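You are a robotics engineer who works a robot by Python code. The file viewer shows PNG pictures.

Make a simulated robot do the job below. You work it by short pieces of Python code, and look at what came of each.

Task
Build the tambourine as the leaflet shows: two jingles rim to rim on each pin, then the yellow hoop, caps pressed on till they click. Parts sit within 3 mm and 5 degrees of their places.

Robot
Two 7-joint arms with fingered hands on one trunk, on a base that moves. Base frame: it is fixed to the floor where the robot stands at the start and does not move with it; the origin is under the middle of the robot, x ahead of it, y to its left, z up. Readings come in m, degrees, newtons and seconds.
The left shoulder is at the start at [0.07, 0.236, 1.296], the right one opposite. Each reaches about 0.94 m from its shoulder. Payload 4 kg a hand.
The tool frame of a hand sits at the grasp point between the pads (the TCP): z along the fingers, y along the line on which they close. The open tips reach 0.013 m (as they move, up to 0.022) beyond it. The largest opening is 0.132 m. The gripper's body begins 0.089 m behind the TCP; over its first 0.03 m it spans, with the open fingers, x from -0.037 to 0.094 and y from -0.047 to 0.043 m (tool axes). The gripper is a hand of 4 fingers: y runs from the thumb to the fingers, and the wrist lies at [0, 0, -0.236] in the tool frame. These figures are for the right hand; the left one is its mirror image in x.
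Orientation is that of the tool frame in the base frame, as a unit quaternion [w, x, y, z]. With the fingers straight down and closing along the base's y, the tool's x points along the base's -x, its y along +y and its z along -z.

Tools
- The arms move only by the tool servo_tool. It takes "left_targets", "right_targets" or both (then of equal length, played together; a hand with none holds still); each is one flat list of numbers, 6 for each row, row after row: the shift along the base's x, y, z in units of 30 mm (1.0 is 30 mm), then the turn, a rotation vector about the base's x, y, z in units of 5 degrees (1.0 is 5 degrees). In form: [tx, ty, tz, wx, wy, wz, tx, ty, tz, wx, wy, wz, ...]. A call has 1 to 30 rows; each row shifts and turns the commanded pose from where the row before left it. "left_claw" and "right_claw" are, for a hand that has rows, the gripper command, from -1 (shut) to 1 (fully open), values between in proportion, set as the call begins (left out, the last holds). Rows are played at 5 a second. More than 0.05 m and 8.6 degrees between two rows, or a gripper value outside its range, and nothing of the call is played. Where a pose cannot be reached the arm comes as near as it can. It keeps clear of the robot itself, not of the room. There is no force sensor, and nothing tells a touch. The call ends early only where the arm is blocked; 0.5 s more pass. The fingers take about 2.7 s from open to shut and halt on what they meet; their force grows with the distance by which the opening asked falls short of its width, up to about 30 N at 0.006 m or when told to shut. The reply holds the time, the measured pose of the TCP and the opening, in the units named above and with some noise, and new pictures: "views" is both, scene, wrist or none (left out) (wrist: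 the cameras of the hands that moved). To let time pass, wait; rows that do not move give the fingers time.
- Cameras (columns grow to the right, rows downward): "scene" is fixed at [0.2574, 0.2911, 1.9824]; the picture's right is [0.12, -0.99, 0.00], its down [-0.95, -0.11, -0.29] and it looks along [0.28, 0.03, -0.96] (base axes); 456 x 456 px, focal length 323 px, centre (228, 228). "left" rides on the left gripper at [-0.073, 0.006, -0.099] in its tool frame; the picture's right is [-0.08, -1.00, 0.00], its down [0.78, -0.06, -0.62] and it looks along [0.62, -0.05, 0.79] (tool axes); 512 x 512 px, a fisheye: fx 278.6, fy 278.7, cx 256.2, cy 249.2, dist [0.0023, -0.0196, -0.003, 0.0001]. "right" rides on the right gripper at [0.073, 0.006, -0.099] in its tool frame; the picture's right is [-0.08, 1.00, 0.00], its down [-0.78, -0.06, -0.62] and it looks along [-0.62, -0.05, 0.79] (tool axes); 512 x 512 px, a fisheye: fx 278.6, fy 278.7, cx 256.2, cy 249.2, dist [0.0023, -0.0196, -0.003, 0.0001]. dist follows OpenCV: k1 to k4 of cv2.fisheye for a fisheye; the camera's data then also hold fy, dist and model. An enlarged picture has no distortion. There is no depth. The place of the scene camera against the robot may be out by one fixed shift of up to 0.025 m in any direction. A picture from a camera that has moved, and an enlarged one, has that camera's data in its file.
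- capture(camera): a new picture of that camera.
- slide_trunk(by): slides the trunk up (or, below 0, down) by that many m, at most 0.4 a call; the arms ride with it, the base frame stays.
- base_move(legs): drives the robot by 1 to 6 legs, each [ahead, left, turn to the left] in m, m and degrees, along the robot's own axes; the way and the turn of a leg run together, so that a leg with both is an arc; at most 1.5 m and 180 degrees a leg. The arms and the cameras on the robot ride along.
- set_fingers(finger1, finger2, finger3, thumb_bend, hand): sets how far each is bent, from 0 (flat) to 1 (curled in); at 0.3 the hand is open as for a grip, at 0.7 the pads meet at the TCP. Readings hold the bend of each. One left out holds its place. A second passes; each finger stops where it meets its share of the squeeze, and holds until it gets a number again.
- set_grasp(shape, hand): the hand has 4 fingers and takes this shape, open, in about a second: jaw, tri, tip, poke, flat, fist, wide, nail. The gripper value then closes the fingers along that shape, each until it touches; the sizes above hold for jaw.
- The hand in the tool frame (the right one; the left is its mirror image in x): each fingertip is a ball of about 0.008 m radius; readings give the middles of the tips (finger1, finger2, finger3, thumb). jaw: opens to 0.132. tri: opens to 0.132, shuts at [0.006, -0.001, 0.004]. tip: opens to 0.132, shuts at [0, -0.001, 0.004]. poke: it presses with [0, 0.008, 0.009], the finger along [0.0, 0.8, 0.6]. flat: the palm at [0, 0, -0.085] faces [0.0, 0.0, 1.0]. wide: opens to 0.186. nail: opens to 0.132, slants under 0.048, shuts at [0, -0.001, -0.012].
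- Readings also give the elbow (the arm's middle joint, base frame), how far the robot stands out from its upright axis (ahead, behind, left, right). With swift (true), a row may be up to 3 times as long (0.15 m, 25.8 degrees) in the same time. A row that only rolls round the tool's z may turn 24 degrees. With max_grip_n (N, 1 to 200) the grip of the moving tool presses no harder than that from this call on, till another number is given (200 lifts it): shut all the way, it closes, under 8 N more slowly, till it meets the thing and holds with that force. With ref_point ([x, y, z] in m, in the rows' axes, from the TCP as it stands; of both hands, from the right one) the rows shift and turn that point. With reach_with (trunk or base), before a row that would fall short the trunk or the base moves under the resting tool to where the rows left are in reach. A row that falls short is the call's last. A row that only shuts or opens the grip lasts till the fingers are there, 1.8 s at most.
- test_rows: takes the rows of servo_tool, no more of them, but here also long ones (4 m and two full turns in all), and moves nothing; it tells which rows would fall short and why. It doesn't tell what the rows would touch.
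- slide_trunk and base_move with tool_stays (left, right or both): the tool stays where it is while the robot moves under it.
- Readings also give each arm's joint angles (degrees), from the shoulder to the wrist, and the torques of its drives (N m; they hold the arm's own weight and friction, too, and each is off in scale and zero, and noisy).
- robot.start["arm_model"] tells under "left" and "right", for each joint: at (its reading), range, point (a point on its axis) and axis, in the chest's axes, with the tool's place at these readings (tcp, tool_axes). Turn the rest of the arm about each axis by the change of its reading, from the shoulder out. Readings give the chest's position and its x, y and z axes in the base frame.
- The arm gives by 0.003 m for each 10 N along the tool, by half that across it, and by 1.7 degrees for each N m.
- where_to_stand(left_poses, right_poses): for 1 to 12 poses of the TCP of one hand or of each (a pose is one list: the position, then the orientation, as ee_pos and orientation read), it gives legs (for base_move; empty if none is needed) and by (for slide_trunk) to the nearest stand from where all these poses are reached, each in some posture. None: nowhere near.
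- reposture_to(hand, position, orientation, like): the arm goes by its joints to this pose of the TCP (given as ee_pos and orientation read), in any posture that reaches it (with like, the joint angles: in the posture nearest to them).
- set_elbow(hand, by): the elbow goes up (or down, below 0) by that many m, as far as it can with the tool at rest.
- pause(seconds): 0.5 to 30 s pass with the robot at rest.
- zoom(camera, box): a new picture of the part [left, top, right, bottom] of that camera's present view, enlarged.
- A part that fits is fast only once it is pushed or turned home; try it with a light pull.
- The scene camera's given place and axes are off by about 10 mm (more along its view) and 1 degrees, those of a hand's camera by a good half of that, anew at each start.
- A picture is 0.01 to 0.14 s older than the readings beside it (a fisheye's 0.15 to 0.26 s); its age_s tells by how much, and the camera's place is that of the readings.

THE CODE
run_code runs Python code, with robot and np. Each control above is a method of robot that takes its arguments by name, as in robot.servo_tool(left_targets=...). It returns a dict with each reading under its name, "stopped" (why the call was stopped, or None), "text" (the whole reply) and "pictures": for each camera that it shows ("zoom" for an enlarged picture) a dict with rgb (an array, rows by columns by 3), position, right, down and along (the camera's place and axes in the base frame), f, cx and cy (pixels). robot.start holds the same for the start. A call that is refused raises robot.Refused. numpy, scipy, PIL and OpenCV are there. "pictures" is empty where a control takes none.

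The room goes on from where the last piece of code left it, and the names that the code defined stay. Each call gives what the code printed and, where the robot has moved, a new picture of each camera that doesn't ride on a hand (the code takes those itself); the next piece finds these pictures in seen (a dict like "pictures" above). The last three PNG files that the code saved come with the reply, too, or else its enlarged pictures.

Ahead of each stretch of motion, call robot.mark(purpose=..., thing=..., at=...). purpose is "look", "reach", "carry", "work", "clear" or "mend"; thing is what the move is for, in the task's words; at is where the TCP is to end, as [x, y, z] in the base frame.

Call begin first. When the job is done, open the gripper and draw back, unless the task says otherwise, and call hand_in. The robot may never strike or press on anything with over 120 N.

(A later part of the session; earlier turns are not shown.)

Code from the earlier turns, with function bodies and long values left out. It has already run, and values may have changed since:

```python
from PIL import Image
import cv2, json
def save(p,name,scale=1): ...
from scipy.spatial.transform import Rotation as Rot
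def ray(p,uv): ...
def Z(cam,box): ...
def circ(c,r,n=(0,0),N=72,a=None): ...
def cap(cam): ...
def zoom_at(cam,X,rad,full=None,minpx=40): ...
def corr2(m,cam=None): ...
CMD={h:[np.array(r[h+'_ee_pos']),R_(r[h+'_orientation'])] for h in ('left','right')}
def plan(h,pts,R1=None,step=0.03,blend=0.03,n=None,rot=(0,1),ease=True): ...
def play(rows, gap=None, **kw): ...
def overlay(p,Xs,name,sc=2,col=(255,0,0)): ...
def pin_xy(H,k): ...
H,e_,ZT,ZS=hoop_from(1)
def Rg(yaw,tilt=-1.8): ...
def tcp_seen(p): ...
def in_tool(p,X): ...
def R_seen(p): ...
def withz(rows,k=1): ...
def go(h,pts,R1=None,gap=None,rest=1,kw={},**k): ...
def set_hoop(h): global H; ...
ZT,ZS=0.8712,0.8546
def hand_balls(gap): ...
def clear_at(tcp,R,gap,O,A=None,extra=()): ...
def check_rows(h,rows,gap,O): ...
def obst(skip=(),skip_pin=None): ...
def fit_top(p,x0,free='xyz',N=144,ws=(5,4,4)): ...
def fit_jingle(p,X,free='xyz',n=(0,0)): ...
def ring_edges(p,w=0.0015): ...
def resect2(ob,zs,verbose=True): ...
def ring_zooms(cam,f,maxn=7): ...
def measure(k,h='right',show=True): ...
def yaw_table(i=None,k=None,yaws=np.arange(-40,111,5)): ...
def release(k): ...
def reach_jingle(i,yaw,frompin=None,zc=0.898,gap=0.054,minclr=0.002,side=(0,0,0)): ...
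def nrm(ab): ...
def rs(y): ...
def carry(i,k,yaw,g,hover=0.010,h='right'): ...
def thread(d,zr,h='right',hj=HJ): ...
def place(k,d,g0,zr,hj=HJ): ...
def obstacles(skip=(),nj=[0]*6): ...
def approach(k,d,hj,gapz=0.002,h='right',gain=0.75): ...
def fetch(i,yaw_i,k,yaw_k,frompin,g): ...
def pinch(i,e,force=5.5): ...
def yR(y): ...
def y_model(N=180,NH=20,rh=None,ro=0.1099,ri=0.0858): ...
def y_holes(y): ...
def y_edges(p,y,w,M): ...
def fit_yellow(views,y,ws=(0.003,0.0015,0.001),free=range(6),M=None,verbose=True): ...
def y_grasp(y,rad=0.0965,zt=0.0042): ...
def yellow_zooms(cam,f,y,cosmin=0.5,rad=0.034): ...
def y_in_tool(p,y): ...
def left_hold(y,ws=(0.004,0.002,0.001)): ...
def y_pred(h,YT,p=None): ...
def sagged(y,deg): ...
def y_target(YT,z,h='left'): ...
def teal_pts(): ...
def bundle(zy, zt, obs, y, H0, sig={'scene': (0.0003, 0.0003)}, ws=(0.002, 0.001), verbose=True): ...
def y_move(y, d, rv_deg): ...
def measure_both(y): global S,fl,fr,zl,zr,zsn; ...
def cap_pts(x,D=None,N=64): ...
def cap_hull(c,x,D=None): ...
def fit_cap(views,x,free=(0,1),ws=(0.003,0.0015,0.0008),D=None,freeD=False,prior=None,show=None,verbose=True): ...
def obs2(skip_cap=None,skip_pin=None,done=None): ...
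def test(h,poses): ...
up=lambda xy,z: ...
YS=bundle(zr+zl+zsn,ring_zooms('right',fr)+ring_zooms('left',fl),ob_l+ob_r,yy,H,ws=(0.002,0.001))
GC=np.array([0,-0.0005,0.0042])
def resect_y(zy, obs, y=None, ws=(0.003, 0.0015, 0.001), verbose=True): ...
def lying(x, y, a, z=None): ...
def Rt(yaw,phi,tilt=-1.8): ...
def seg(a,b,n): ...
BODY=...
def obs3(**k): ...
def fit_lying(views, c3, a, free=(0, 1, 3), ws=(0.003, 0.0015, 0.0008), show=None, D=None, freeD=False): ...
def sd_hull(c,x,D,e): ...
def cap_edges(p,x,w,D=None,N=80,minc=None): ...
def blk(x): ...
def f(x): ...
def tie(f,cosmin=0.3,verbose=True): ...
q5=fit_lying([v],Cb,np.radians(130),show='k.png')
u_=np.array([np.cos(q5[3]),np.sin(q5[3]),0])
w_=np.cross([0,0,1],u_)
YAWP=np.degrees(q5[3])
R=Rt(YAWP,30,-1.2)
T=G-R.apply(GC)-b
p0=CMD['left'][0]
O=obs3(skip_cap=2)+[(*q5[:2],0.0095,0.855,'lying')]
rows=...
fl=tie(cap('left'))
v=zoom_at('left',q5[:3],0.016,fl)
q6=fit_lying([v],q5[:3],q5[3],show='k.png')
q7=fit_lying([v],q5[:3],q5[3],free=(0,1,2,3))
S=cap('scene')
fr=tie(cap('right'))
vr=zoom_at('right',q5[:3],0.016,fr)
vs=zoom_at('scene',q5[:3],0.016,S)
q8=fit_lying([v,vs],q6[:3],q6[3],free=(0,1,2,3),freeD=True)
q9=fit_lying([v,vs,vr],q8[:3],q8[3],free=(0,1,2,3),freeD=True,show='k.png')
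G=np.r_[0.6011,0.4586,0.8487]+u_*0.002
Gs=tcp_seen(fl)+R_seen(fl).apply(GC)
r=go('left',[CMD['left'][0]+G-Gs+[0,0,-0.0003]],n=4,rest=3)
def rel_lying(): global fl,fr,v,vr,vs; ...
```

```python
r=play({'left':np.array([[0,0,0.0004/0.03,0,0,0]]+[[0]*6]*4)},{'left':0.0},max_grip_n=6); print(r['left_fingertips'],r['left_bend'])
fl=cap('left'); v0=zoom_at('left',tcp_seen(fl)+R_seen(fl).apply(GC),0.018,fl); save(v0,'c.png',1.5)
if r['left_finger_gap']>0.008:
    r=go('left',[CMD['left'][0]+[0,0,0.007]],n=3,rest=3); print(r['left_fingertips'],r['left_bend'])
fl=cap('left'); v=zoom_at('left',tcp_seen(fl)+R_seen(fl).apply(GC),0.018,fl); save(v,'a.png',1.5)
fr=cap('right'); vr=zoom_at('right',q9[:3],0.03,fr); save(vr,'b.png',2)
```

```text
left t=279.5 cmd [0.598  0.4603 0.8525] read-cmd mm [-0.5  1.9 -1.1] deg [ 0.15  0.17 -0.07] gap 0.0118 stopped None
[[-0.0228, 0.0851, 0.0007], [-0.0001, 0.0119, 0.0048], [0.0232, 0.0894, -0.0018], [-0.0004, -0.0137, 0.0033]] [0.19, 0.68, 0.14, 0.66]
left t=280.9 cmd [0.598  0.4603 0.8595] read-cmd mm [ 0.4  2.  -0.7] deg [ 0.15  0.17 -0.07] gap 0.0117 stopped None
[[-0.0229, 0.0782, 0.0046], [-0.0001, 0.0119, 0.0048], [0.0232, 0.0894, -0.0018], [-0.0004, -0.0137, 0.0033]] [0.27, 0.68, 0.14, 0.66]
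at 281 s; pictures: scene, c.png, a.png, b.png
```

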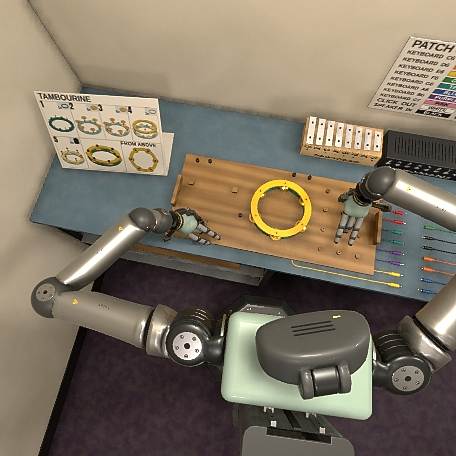

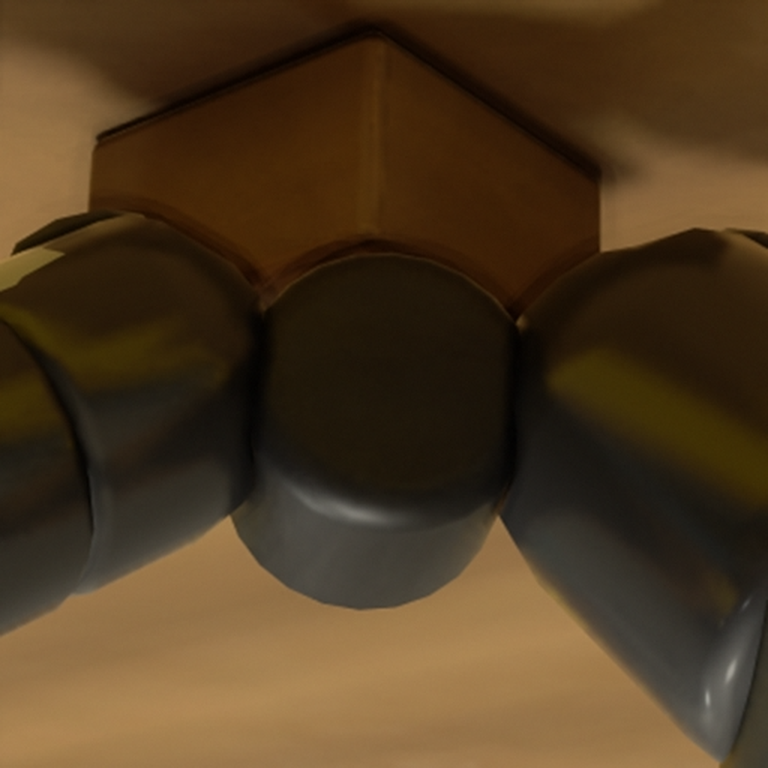

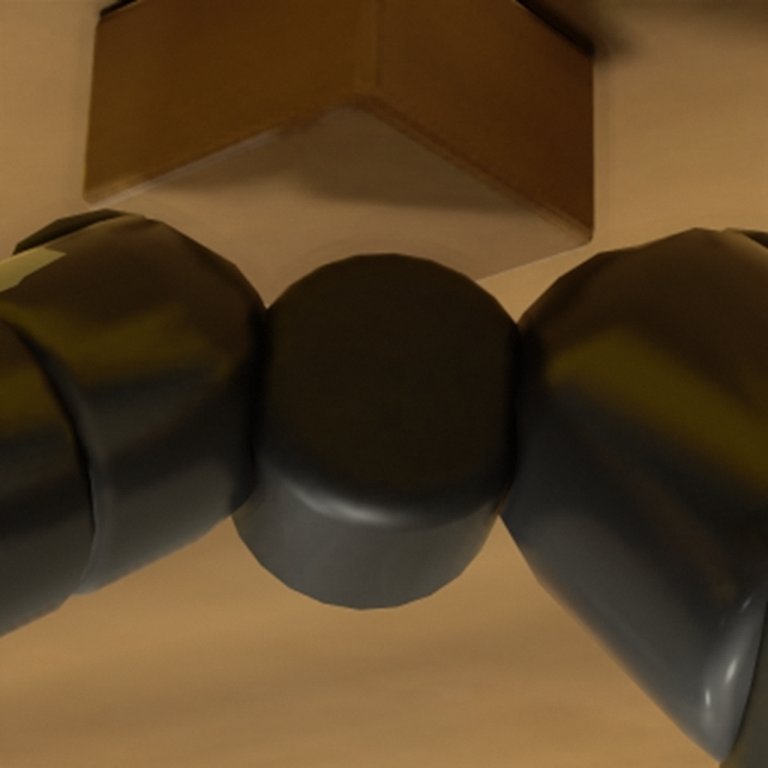

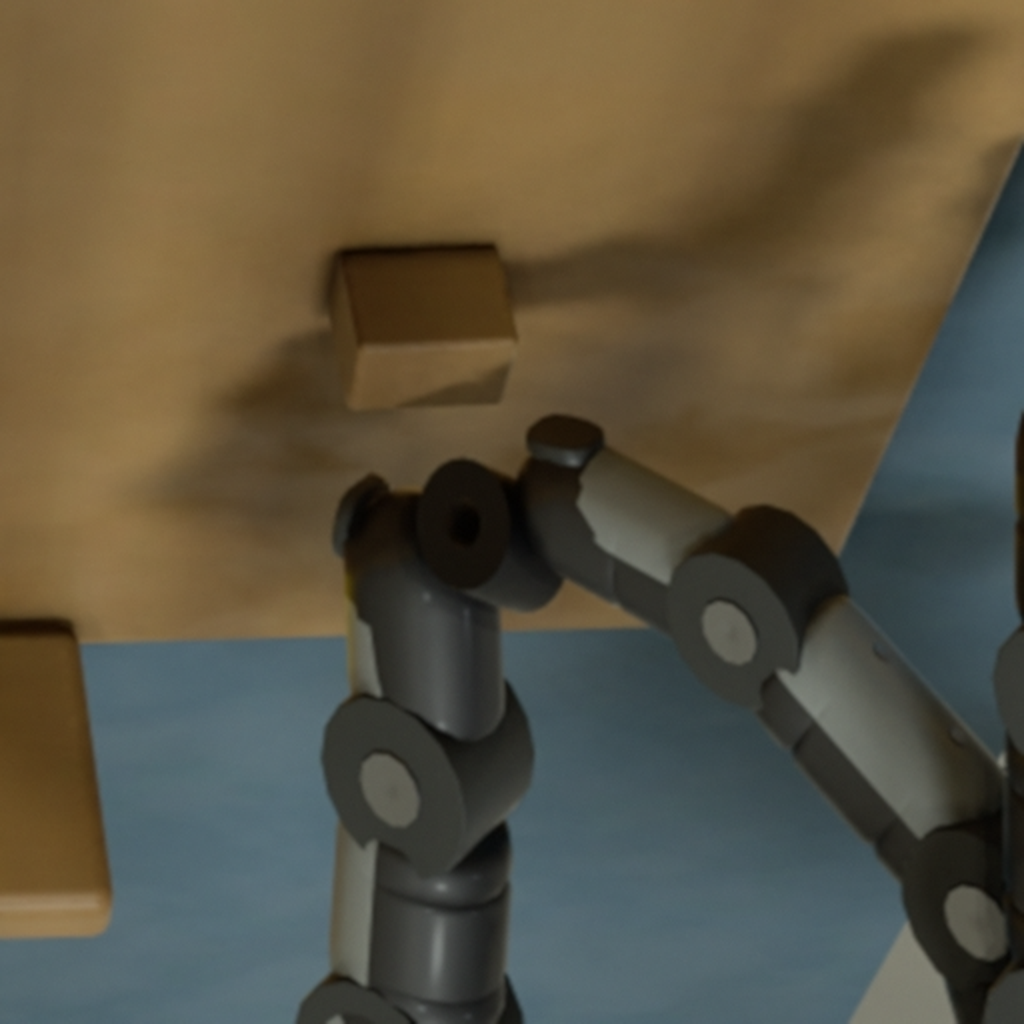

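```python
fl=tie(cap('left')); fr=tie(cap('right'),verbose=False); tc=tcp_seen(fl); Rs=R_seen(fl); Gs=tc+Rs.apply(GC)
v=zoom_at('left',Gs,0.016,fl); vr=zoom_at('right',Gs,0.016,fr); S=cap('scene'); vs=zoom_at('scene',Gs,0.016,S)
c3=Gs-u_*0.0018+[0,0,0.0003]
qa=fit_lying([v],c3,q9[3],free=(0,1,2,3,4),show='k.png',ws=(0.0015,0.0008,0.0005))
qb=fit_lying([v,vr],c3,q9[3],free=(0,1,2,3),show='k2.png',ws=(0.0015,0.0008,0.0005))
for qq in (qa,qb):
    ax=np.array([np.cos(qq[3])*np.cos(qq[4]),np.sin(qq[3])*np.cos(qq[4]),np.sin(qq[4])]); d=Gs-qq[:3]
    print('centre in tool',np.round(in_tool(fl,qq[:3])*1000,1),'axis in tool',Rs.inv().apply(ax),'pinch-cap',np.round(np.array([d@u_,d@w_,d[2]])*1000,1))
```

```text
view [-1.1  2.9  0.9 -0.1  0.  -0.2] 774 ['p3_1', 'p2_1']
lying [0.6004 0.4604 0.858 ] [129.1   2.1] [ 6.9 13.   2. ] [49] 0.14
lying [0.6016 0.4592 0.8573] [129.   0.] [ 6.9 13.   2. ] [49, 33] 0.41
centre in tool [ 0.3 -0.3  2.2] axis in tool [-0.849  -0.0252 -0.5278] pinch-cap [-0.7 -0.2 -1.8]
centre in tool [ 1.4 -0.4  3.8] axis in tool [-0.8676 -0.0285 -0.4964] pinch-cap [ 1.  -0.  -1.1]
at 281 s; pictures: k.png, k2.png
```

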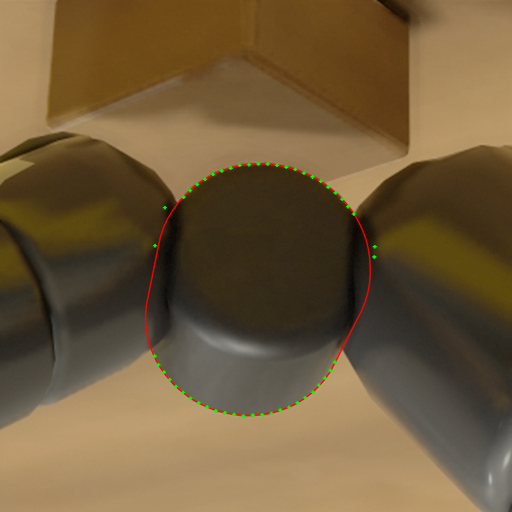

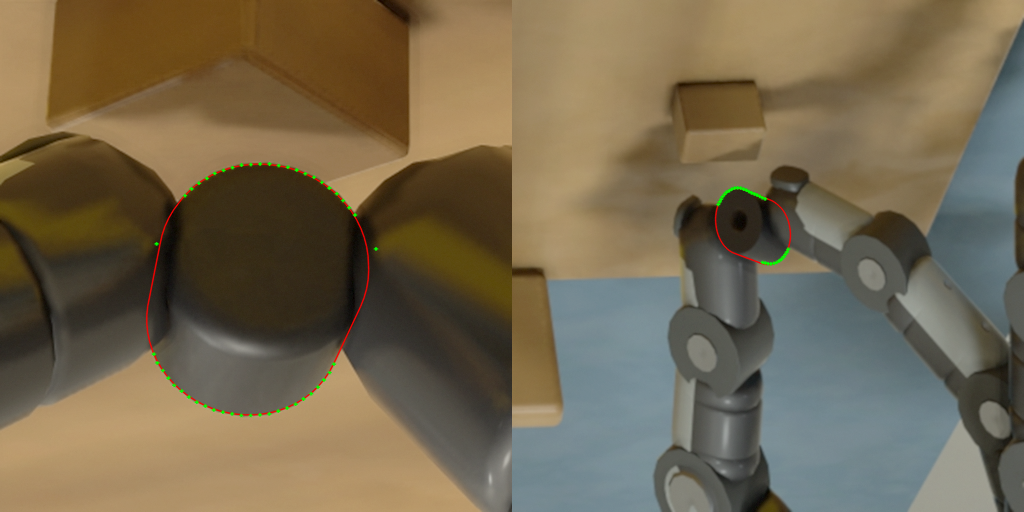

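```python
CAPD=[0.007,0.013,0.002]
def hand_balls(gap):
    yf=gap/2+0.008; yt=-gap/2-0.0093
    B=[((0,yf,0.005),0.008),((0,yf+0.009,-0.004),0.009),((0,yf+0.018,-0.013),0.012),((0,yt,0.0035),0.0093),((0,yt-0.006,-0.007),0.0098),((0,yt-0.012,-0.018),0.013)]
    for sx in (0.023,-0.023):
        B+=[((sx,0.103,-0.012),0.008),((sx,0.092,-0.026),0.012)]
        if gap<0.02: B+=[((sx,0.089,-0.002),0.008),((sx,0.076,0.005),0.008),((sx,0.078,-0.018),0.012)]
    return B
def rows_from(h,poses):
    p,R=CMD[h]; rows=[]
    for X,R1 in poses: rows.append(np.r_[(np.array(X)-p)/0.03,(R1*R.inv()).as_rotvec(degrees=True)/5]); p,R=np.array(X),R1
    return np.array(rows)
def check2(h,rows,gap,O,extra=BODY):
    p,R=CMD[h]; A=np.array([o[:4] for o in O]); out=[]
    for row in rows:
        p=p+row[:3]*0.03; R=Rot.from_rotvec(np.radians(row[3:]*5))*R; out.append(clear_at(p,R,gap,O,A,extra))
    return out
def upright(R,ax_tool):
    a=R.apply(ax_tool); w=np.cross(a,[0,0,1]); s=np.linalg.norm(w); return Rot.from_rotvec(w/max(s,1e-9)*np.arcsin(s))*R
AX=np.array([-0.8676,-0.0285,-0.4964]); FOOT=np.array([0.0070,-0.0002,0.0070])
Rp=upright(Rt(15,-60,0),AX); T=up(pin_xy(H,3),ZT+0.012)-Rp.apply(FOOT); p0=CMD['left'][0]
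pr_=plan('left',[p0+[0,0,0.05],np.r_[(p0[:2]+T[:2])/2,0.935],T+[0,0,0.03],T],n=27); X=p0+np.cumsum(pr_[:,:3],0)*0.03
t=np.clip((np.arange(1,28)-3)/21,0,1); s=0.5*t+0.5*(3*t**2-2*t**3); dR=Rp*Rt(15,-60,0).inv()
poses=[(x,Rot.from_rotvec(dR.as_rotvec()*k)*Rt(YAWP+(15-YAWP)*k,30-90*k,-1.2*(1-k))) for x,k in zip(X,s)]
rows=withz(rows_from('left',poses),3); print(np.linalg.norm(rows[:,3:],axis=1).max()*5,np.linalg.norm(rows[:,:3],axis=1).max()*30)
O=obs3(skip_cap=2); print([(int(c[0]*1000),c[1]) for c in check2('left',rows,0.012,O)])
print(robot.test_rows(left_targets=[float(x) for x in rows.ravel()])['text'])
```

```text
8.713400078229164 17.387605566682506
[(7, 'block'), (11, 'block'), (17, 'block'), (24, 'block'), (34, 'block'), (44, 'block'), (54, 'block'), (60, 'block'), (64, 'block'), (70, 'block'), (76, 'block'), (79, 'block'), (83, 'tray'), (83, 'tray'), (76, 'hoop'), (67, 'hoop'), (60, 'hoop'), (56, 'hoop'), (50, 'pin3'), (44, 'pin3'), (41, 'pin3'), (37, 'pin3'), (31, 'pin3'), (24, 'pin3'), (18, 'pin3'), (15, 'pin3'), (14, 'pin3'), (14, 'pin3'), (14, 'pin3'), (14, 'pin3')]
every row is in reach
left fingertips at the last pose, as now bent (base frame): [[0.732, 0.34, 0.908], [0.739, 0.273, 0.889], [0.702, 0.342, 0.87], [0.744, 0.247, 0.891]]
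at 281 s; pictures: scene
```

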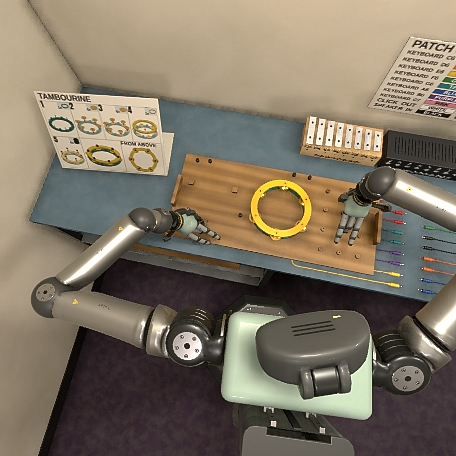

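```python
t=np.clip((np.arange(1,28)-2)/23,0,1); s=0.5*t+0.5*(3*t**2-2*t**3)
poses=[(x,Rot.from_rotvec(dR.as_rotvec()*k)*Rt(YAWP+(15-YAWP)*k,30-90*k,-1.2*(1-k))) for x,k in zip(X,s)]
rows=withz(rows_from('left',poses),3); print(np.linalg.norm(rows[:,3:],axis=1).max()*5,min(c[0] for c in check2('left',rows,0.012,O)))
robot.mark(purpose='carry',thing='cap',at=[float(x) for x in T-[0,0,0.02]])
r=play({'left':rows}); print(r['left_fingertips'],r['left_bend'])
fl=cap('left'); fr=cap('right'); save(fl,'a.png',1.5); save(Z('right',[160,250,380,470]),'b.png',2)
```

```text
7.956618086217791 0.0077
left t=287.8 cmd [0.7378 0.2587 0.8927] read-cmd mm [-0.5  1.4 -1.2] deg [ 0.11  0.13 -0.05] gap 0.0098 stopped None
[[-0.0229, 0.0782, 0.0046], [0.0001, 0.0129, 0.0057], [0.0232, 0.0894, -0.0018], [-0.0004, -0.0137, 0.0033]] [0.27, 0.67, 0.14, 0.67]
at 288 s; pictures: scene, a.png, b.png
```

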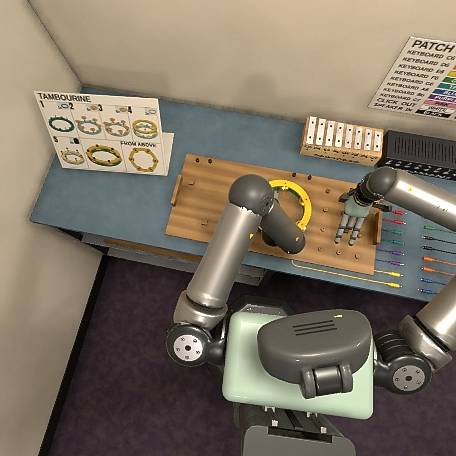

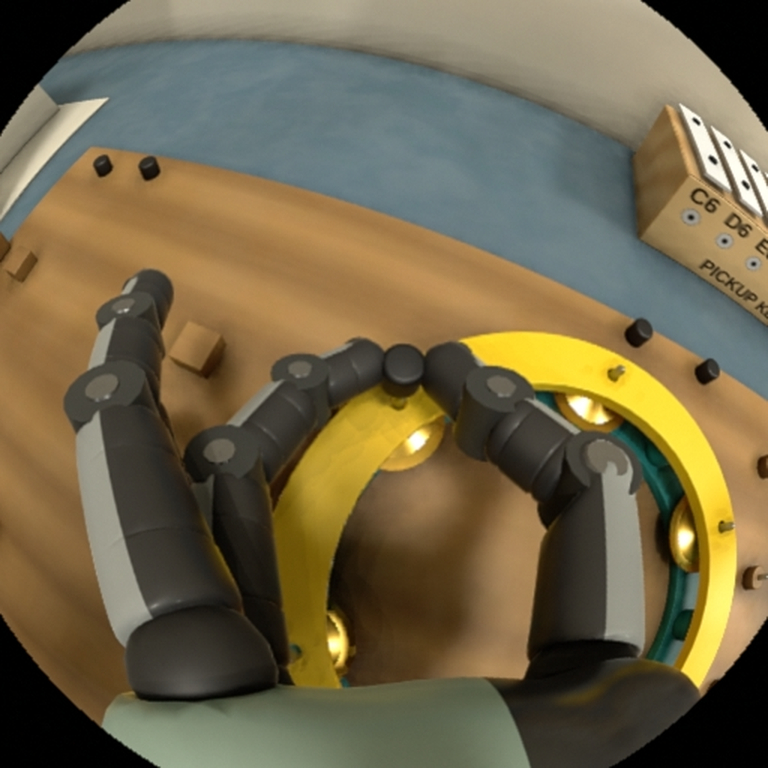

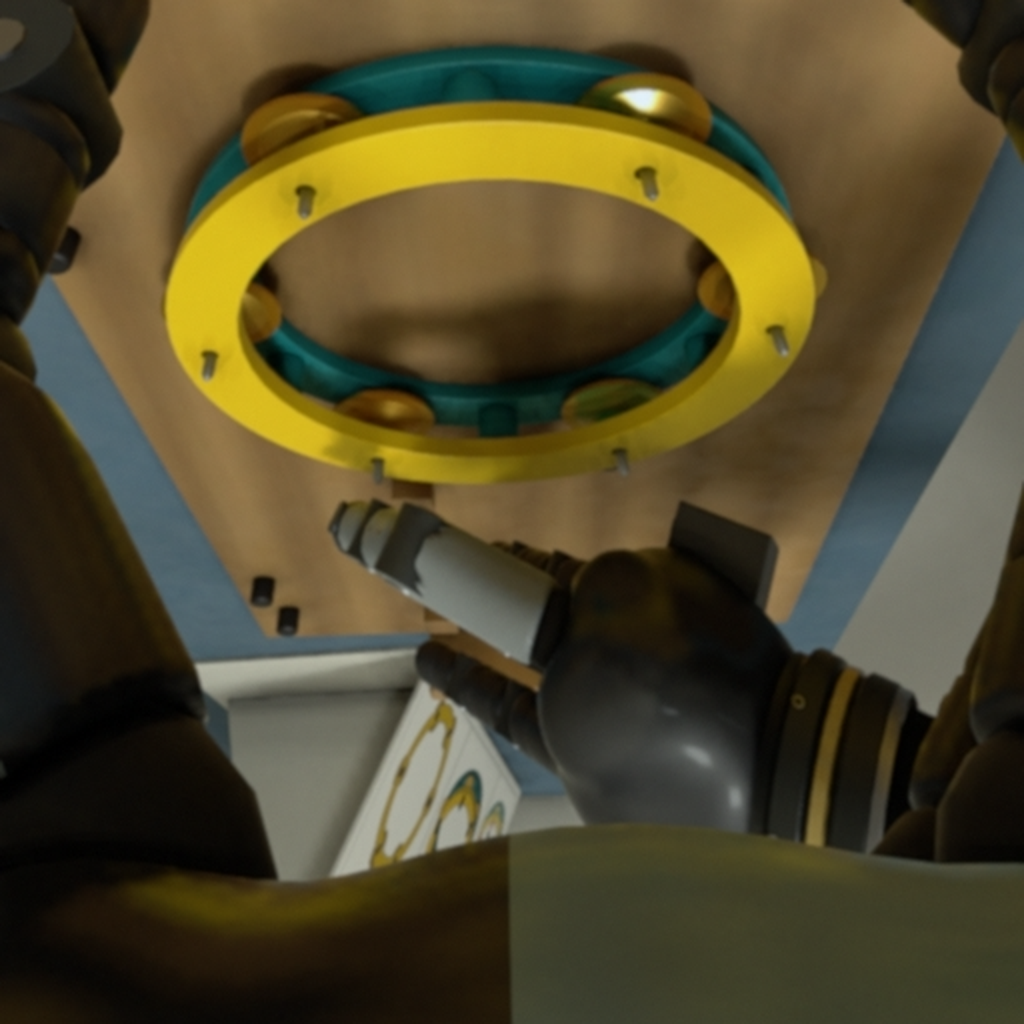

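```python
S=cap('scene'); fit_yellow(yellow_zooms('scene',S,YS,rad=0.05),YS,free=[0,1,5])
fl=tie(fl); fr=tie(fr); tc=tcp_seen(fl); Rs=R_seen(fl); print(tc-CMD['left'][0])
pr=Z('right',[160,250,380,470]); pr['cam']='right'; c=corr2(pr)
for u in [(683,502),(775,541),(668,548)]:
    d=ray(c,np.array(u)/2)[0]
    for yt in (-0.04,-0.02,0.0):
        n=Rs.apply([0,1,0]); t=((tc+n*yt-c['position'])@n)/(d@n); X=c['position']+t*d; print(u,yt,X,Rs.inv().apply(X-tc))
F=tc+Rs.apply(FOOT); v=zoom_at('left',F,0.018,fl)
x=fit_cap([v],np.r_[F,0,0],free=(0,1,2,3,4),ws=(0.0015,0.0008,0.0005),show='k.png'); print('foot-pin',np.round((x[:3]-up(pin_xy(H,3),ZT))*1000,1),np.round(in_tool(fl,x[:3])*1000,1))
x=fit_cap([v],np.r_[F,0,0],free=(0,1,2),ws=(0.0015,0.0008,0.0005)); print('foot-pin',np.round((x[:3]-up(pin_xy(H,3),ZT))*1000,1),np.round(in_tool(fl,x[:3])*1000,1))
overlay(v,[circ(y_holes(YS)[3],0.003,N=20),circ(up(pin_xy(H,3),ZT),0.0008,N=8)],'a.png',2)
```

```text
yellow [0.6846 0.1786 0.862 ] deg [-0.07  0.08 -5.09] edges {-2: 279, -1: 253, 0: 60, 1: 54, 2: 56, 3: 0, 4: 0, 5: 0} med 1.16
  view [-1.1 -2.2 -1.7 -0.  -0.6 -0.1] 442 ['p4_1', 'p2_1', 'p1_1']
  view [-0.4  2.5 -0.6  1.3  1.8 -1.2] 1461 ['p0_1', 'p1_1', 'p3_1', 'p5_1', 'p2_1']
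[ 0.0007  0.0021 -0.0003]
(683, 502) -0.04 [0.6287 0.1909 0.9133] [ 0.0448 -0.04   -0.1173]
(683, 502) -0.02 [0.6271 0.2109 0.9053] [ 0.0494 -0.02   -0.1105]
(683, 502) 0.0 [0.6255 0.231  0.8974] [ 0.054  -0.     -0.1038]
(775, 541) -0.04 [0.606  0.1853 0.9277] [ 0.0441 -0.04   -0.1447]
(775, 541) -0.02 [0.6028 0.205  0.9207] [ 0.0486 -0.02   -0.1398]
(775, 541) 0.0 [0.5996 0.2246 0.9137] [ 0.0532 -0.     -0.135 ]
(668, 548) -0.04 [0.6356 0.1931 0.9248] [ 0.0313 -0.04   -0.1168]
(668, 548) -0.02 [0.6344 0.2133 0.9176] [ 0.035 -0.02  -0.11 ]
(668, 548) 0.0 [0.6332 0.2334 0.9104] [ 0.0387 -0.     -0.1032]
cap [0.7413 0.2611 0.8834] tilt [-1.3 -2. ] D [ 7. 13.  2.] [44] med 0.2
foot-pin [ 0.9  2.2 12.2] [ 6.4 -0.2  6.9]
cap [0.7414 0.2613 0.8826] tilt [0. 0.] D [ 7. 13.  2.] [48] med 0.5
foot-pin [ 1.   2.3 11.4] [ 7.  -0.   7.5]
at 288 s; pictures: k.png, a.png
```

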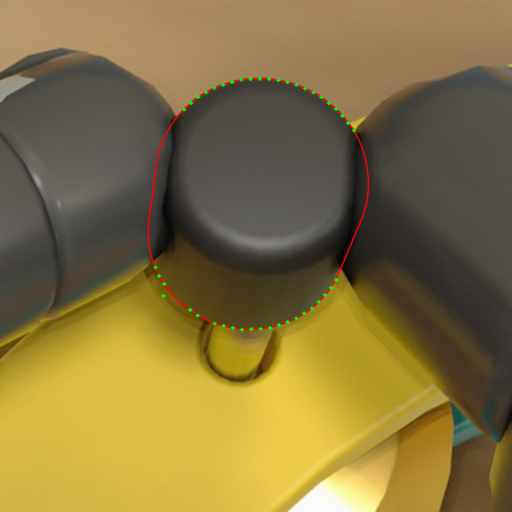

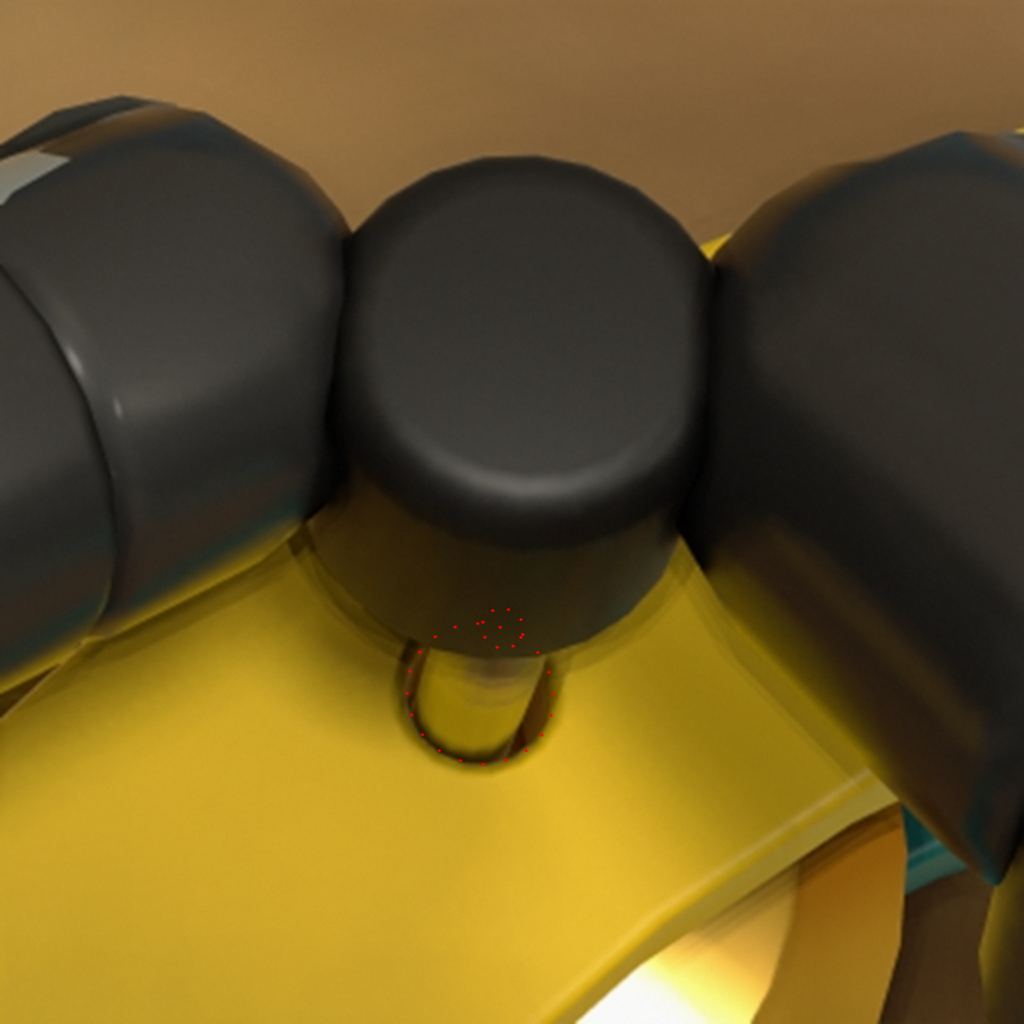

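```python
r=go('left',[CMD['left'][0]+[-0.0007,-0.0018,-0.0095]],n=4,rest=3)
def cap_over(k,foot=None,free=(0,1,2,3,4),show='k.png',right=False):
    global fl,fr,v
    fl=tie(cap('left')); tc=tcp_seen(fl); Rs=R_seen(fl); F=tc+Rs.apply(FOOT if foot is None else foot); v=zoom_at('left',F+[0,0,0.002],0.018,fl); vs=[v]
    if right: fr=tie(cap('right'),verbose=False); vs.append(zoom_at('right',F+[0,0,0.002],0.018,fr))
    a=Rs.apply(AX); x0=np.r_[F,-a[1],a[0]]
    x=fit_cap(vs,x0,free=free,ws=(0.002,0.001,0.0006,0.0005),show=show,prior=lambda x:np.r_[(x[3:]-x0[3:])/0.03,(x[:3]-x0[:3])/0.001])
    print('foot-pin',np.round((x[:3]-up(pin_xy(H,k),ZT))*1000,1),'in tool',np.round(in_tool(fl,x[:3])*1000,1),'tcp-cmd',np.round((tc-CMD['left'][0])*1000,1))
    return x
x=cap_over(3)
overlay(v,[circ(y_holes(YS)[3],0.003,N=20),circ(up(pin_xy(H,3),ZT),0.0008,N=8)],'a.png',2)
fr=cap('right'); save(zoom_at('right',up(pin_xy(H,3),ZT),0.025,fr),'b.png',2)
```

```text
left t=289.3 cmd [0.7371 0.2569 0.8832] read-cmd mm [-1.5  1.9  0.2] deg [ 0.11  0.13 -0.05] gap 0.0105 stopped None
  view [-1.7 -2.7 -1.4 -0.7  0.2  0.9] 431 ['p2_1']
cap [0.7414 0.2588 0.8727] tilt [-2.7 -0.8] D [ 7. 13.  2.] [46] med 0.29
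foot-pin [ 1.  -0.1  1.5] in tool [ 6.9 -0.7  7.6] tcp-cmd [ 1.   2.1 -0.8]
at 289 s; pictures: scene, k.png, a.png, b.png
```

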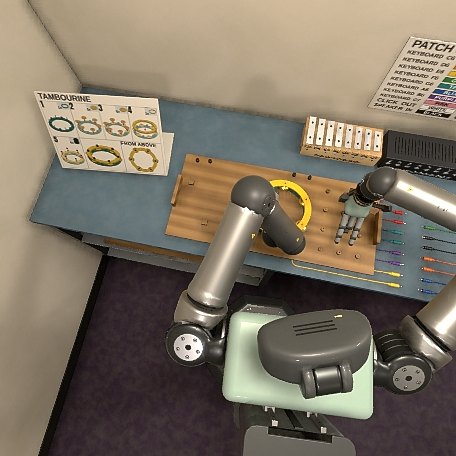

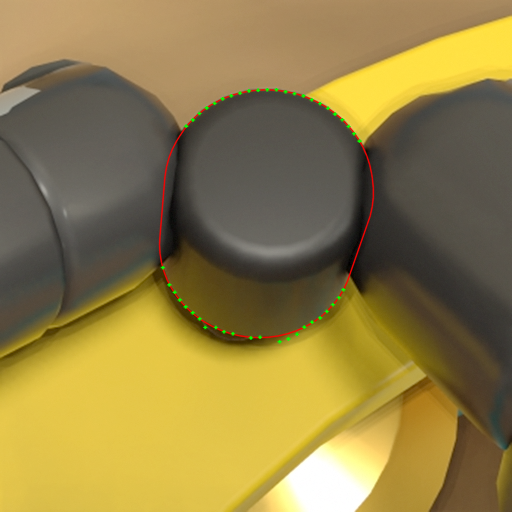

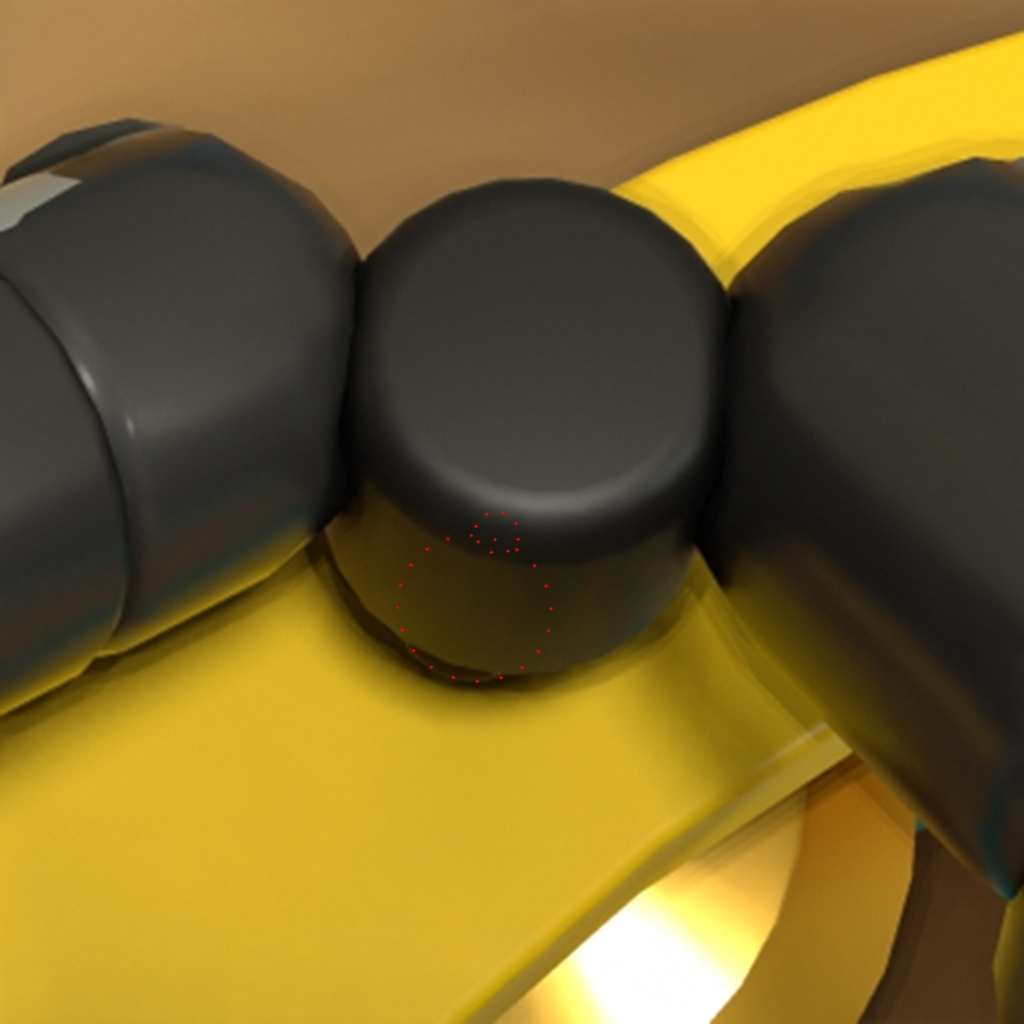

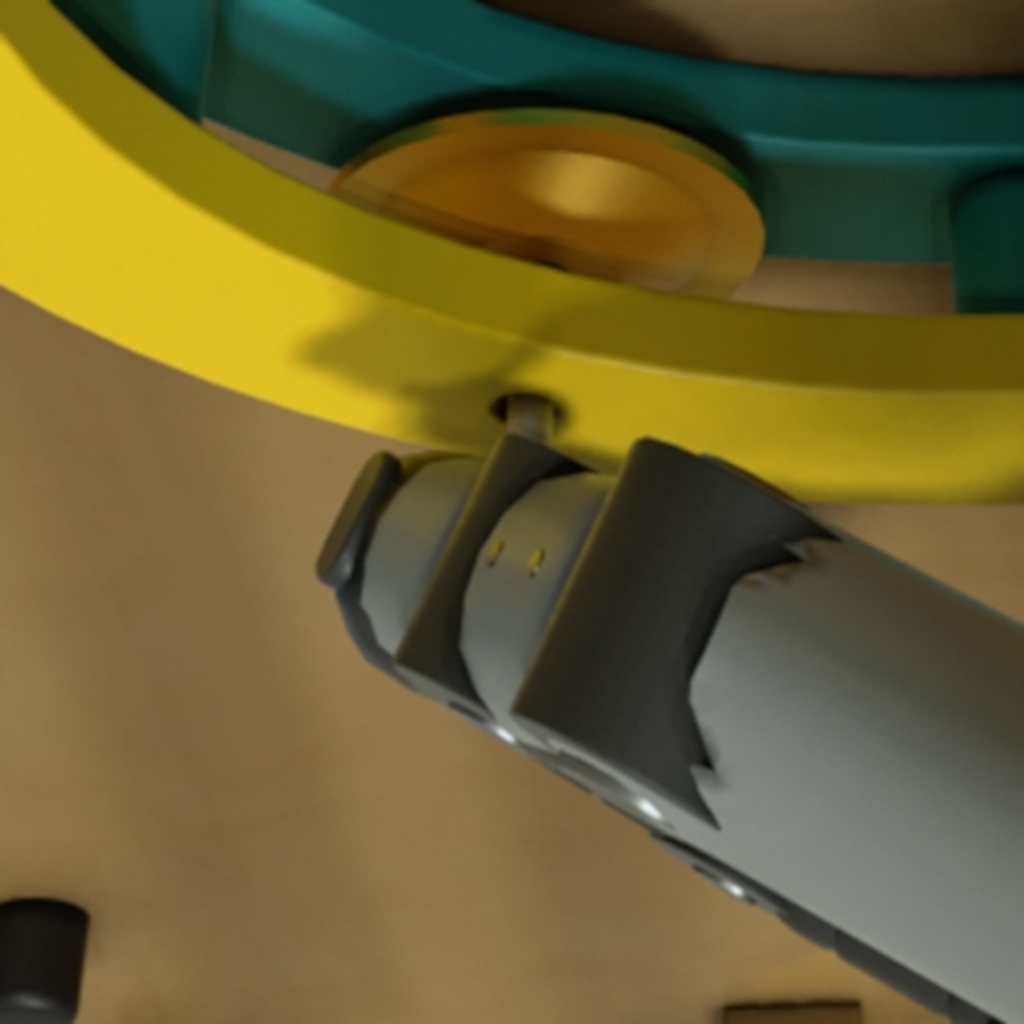

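```python
p0=CMD['left'][0].copy()
r=go('left',[p0+[-0.0005,0,-0.001],p0+[-0.0006,0,-0.0082]],n=6,rest=3,blend=0.001); print(r['left_fingertips'])
x=cap_over(3)
fr=cap('right'); save(zoom_at('right',up(pin_xy(H,3),ZT),0.025,fr),'b.png',2)
```

```text
left t=291.2 cmd [0.7365 0.2569 0.875 ] read-cmd mm [ 0.2  0.9 -0.3] deg [ 0.11  0.13 -0.05] gap 0.0105 stopped None
[[-0.0233, 0.0895, -0.0037], [0.0002, 0.0127, 0.0048], [0.0232, 0.0931, -0.004], [-0.0003, -0.0148, 0.0032]]
  view [ 0.  -2.8  0.4 -0.5 -0.5  1.2] 326 ['p2_1']
cap [0.7393 0.2591 0.8663] tilt [-1.3  0.7] D [ 7. 13.  2.] [51] med 0.43
foot-pin [-1.1  0.2 -4.9] in tool [ 6.3 -0.3  6.3] tcp-cmd [ 0.4  2.2 -0.1]
at 291 s; pictures: scene, k.png, b.png
```

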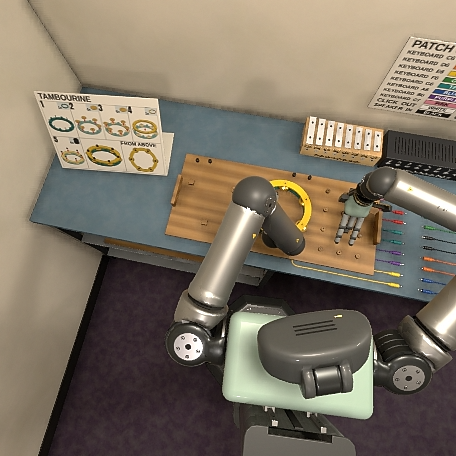

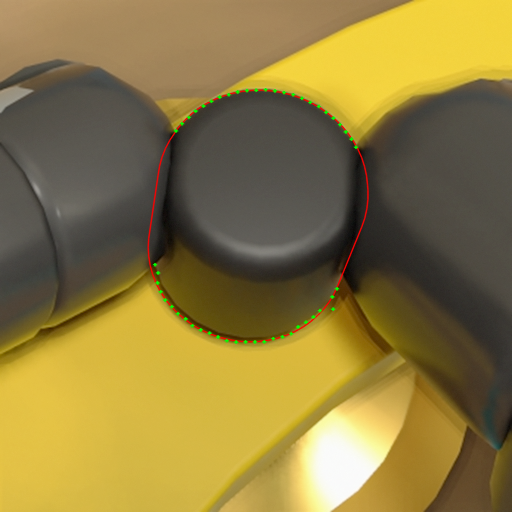

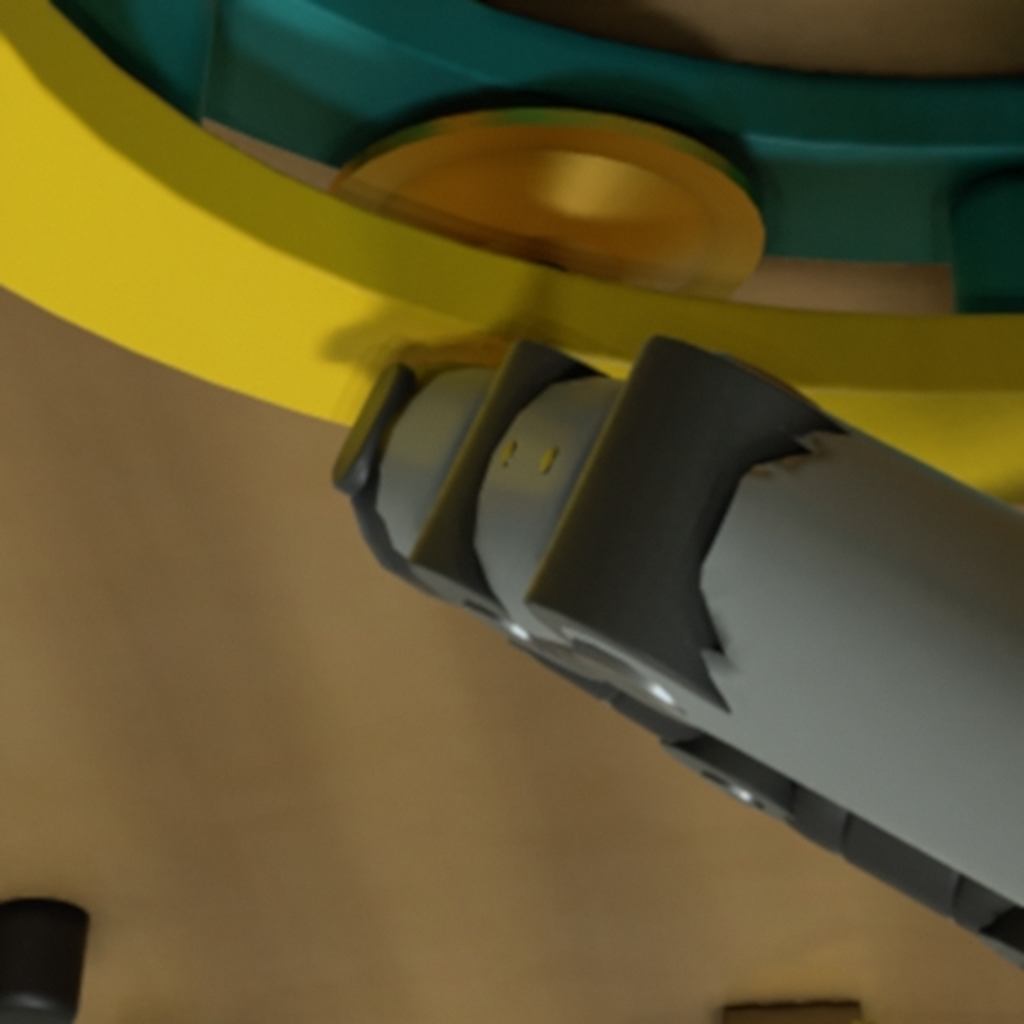

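```python
p0=CMD['left'][0].copy(); pin=pin_xy(H,3); R=Rg(25,0)
b=np.array([0.0002,0.0008,-0.0002]); T=up(pin,0.897)-R.apply([0,-0.001,0])-b
robot.mark(purpose='work',thing='cap',at=[float(x) for x in T-[0,0,0.013]])
r=play({'left':np.zeros((2,6))},{'left':0.026})
x=cap_over(3,show='k1.png')
r=go('left',[p0+[0,0,0.008]],n=2,rest=0)
r=go('left',[p0+[0,0,0.024],T+[0,0,0.004],T],R,n=13,rot=(0.15,1),rest=2,blend=0.005)
fl=tie(cap('left')); fr=tie(cap('right'))
def cap_on(k,show='k.png',z0=0.864,scene=False):
    X=up(pin_xy(H,k),z0); vs=[zoom_at('left',X+[0,0,0.006],0.016,fl),zoom_at('right',X+[0,0,0.006],0.016,fr)]
    x=fit_cap(vs,np.r_[X,0,0],free=(0,1,2,3,4),ws=(0.003,0.0015,0.0008,0.0005),show=show,prior=lambda x:np.r_[x[3:]/0.05,(x[:2]-X[:2])/0.0005])
    print('foot off pin mm',np.round((x[:2]-X[:2])*1000,1),'over hoop',round((x[2]-y_holes(YS)[k][2])*1000,2)); return x
x=cap_on(3); print(tcp_seen(fl)-CMD['left'][0])
```

```text
left t=293.1 cmd [0.7365 0.2569 0.875 ] read-cmd mm [ 0.2  1.  -0.2] deg [ 0.11  0.13 -0.05] gap 0.026 stopped None
  view [-1.  -3.3 -0.6 -0.3 -0.4  1. ] 370 ['p3_1', 'p2_1']
cap [0.7404 0.2593 0.8625] tilt [0.5 4.7] D [ 7. 13.  2.] [80] med 0.39
foot-pin [-0.   0.4 -8.7] in tool [ 9.1 -0.1  8.9] tcp-cmd [ 0.7  2.1 -0.3]
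left t=294.0 cmd [0.7365 0.2569 0.883 ] read-cmd mm [ 0.4  1.6 -1. ] deg [ 0.03  0.02 -0.11] gap 0.026 stopped None
left t=297.1 cmd [0.7398 0.259  0.8972] read-cmd mm [ 0.1  2.4 -1.8] deg [ 0.02 -0.11 -0.18] gap 0.026 stopped None
  view [-0.1 -0.2 -0.8  1.2  0.2  0.2] 755 ['p2_1', 'p4_1', 'p5_1', 'p0_1']
  view [-0.5  2.4 -0.5  1.3  1.8 -1.3] 1443 ['p0_1', 'p1_1', 'p4_1', 'p5_1', 'p2_1']
cap [0.7407 0.2591 0.8635] tilt [ 1.  -0.4] D [ 7. 13.  2.] [74, 78] med 0.7
foot off pin mm [0.3 0.2] over hoop 1.69
[-0.0004  0.0016 -0.0009]
at 297 s; pictures: scene, k1.png, k.png
```

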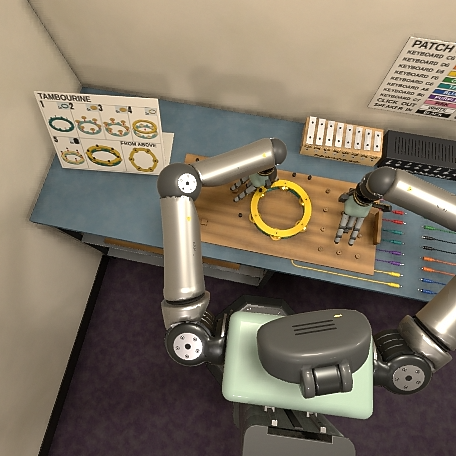

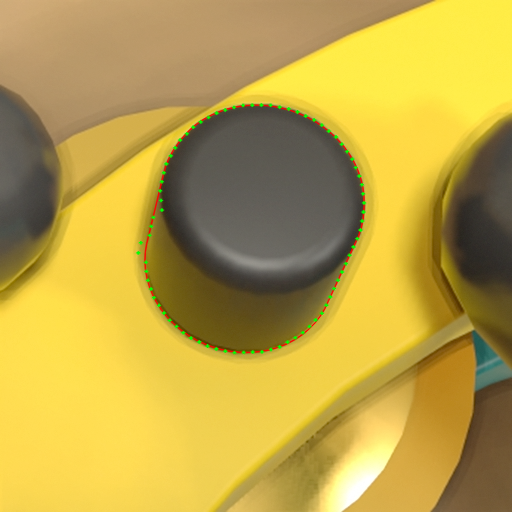

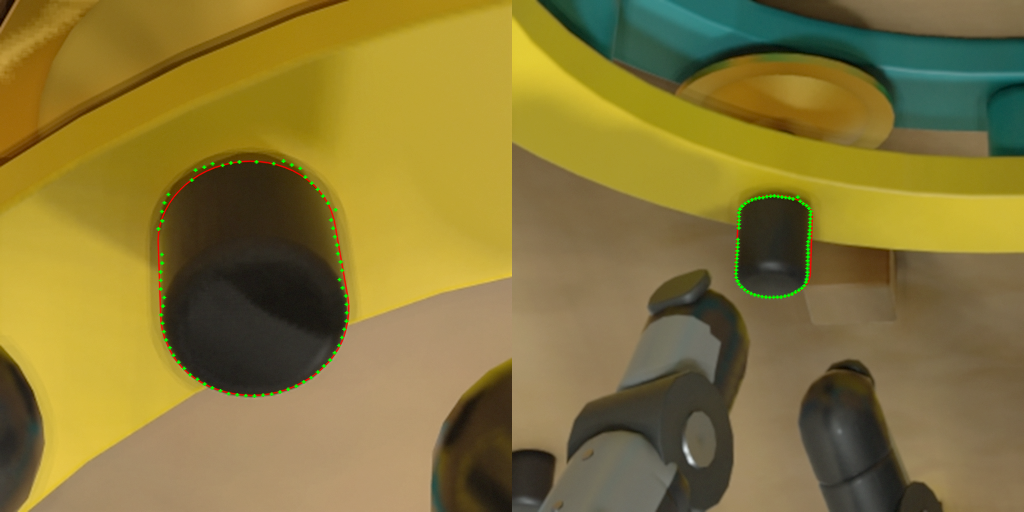

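```python
def rz(k,rad=0.014):
    global fr
    fr=cap('right'); return zoom_at('right',up(pin_xy(H,k),0.869),rad,fr)
def strip(ps,name): Image.fromarray(np.concatenate([cv2.resize((255*(np.asarray(p['rgb'])/255.)**0.75).astype(np.uint8),(512,512)) for p in ps],1)).save(name)
before=rz(3); p0=CMD['left'][0].copy()
r=play({'left':np.zeros((1,6))},{'left':0.0},max_grip_n=200); print(r['left_fingertips'],r['left_bend'],r['left_joint torques'])
r=go('left',[np.r_[p0[:2]+[0.0006,-0.0004],0.890],np.r_[p0[:2]+[0.0006,-0.0004],0.8815]],n=7,rest=3,blend=0.001); print(r['left_fingertips'],r['left_bend'],r['left_joint torques'])
during=rz(3); fl=cap('left'); v=zoom_at('left',up(pin,0.872),0.02,fl); strip([before,during,v],'a.png'); print(tcp_seen(fl))
```

```text
left t=298.8 cmd [0.7398 0.259  0.8972] read-cmd mm [ 0.2  2.3 -1.7] deg [ 0.05 -0.22 -0.18] gap 0.0 stopped None
[[-0.0223, 0.0997, -0.0092], [0.0001, 0.0037, 0.0051], [0.0231, 0.1001, -0.0083], [-0.0008, -0.0078, 0.0034]] [0.03, 0.71, 0.03, 0.7] [23.76, 1.55, 9.49, -2.22, -0.14, -0.01, 0.16]
left t=301.3 cmd [0.7404 0.2586 0.8815] read-cmd mm [0.2 0.9 6. ] deg [ 0.07 -0.34 -0.18] gap 0.0 stopped None
[[-0.0229, 0.0797, 0.0039], [0.0001, 0.0037, 0.0051], [0.0228, 0.0806, 0.0033], [-0.0001, -0.0063, 0.0026]] [0.25, 0.72, 0.23, 0.72] [16.79, 0.74, 5.44, -1.12, 0.43, -0.46, 0.15]
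[0.7392 0.2603 0.8875]
at 301 s; pictures: scene, a.png
```

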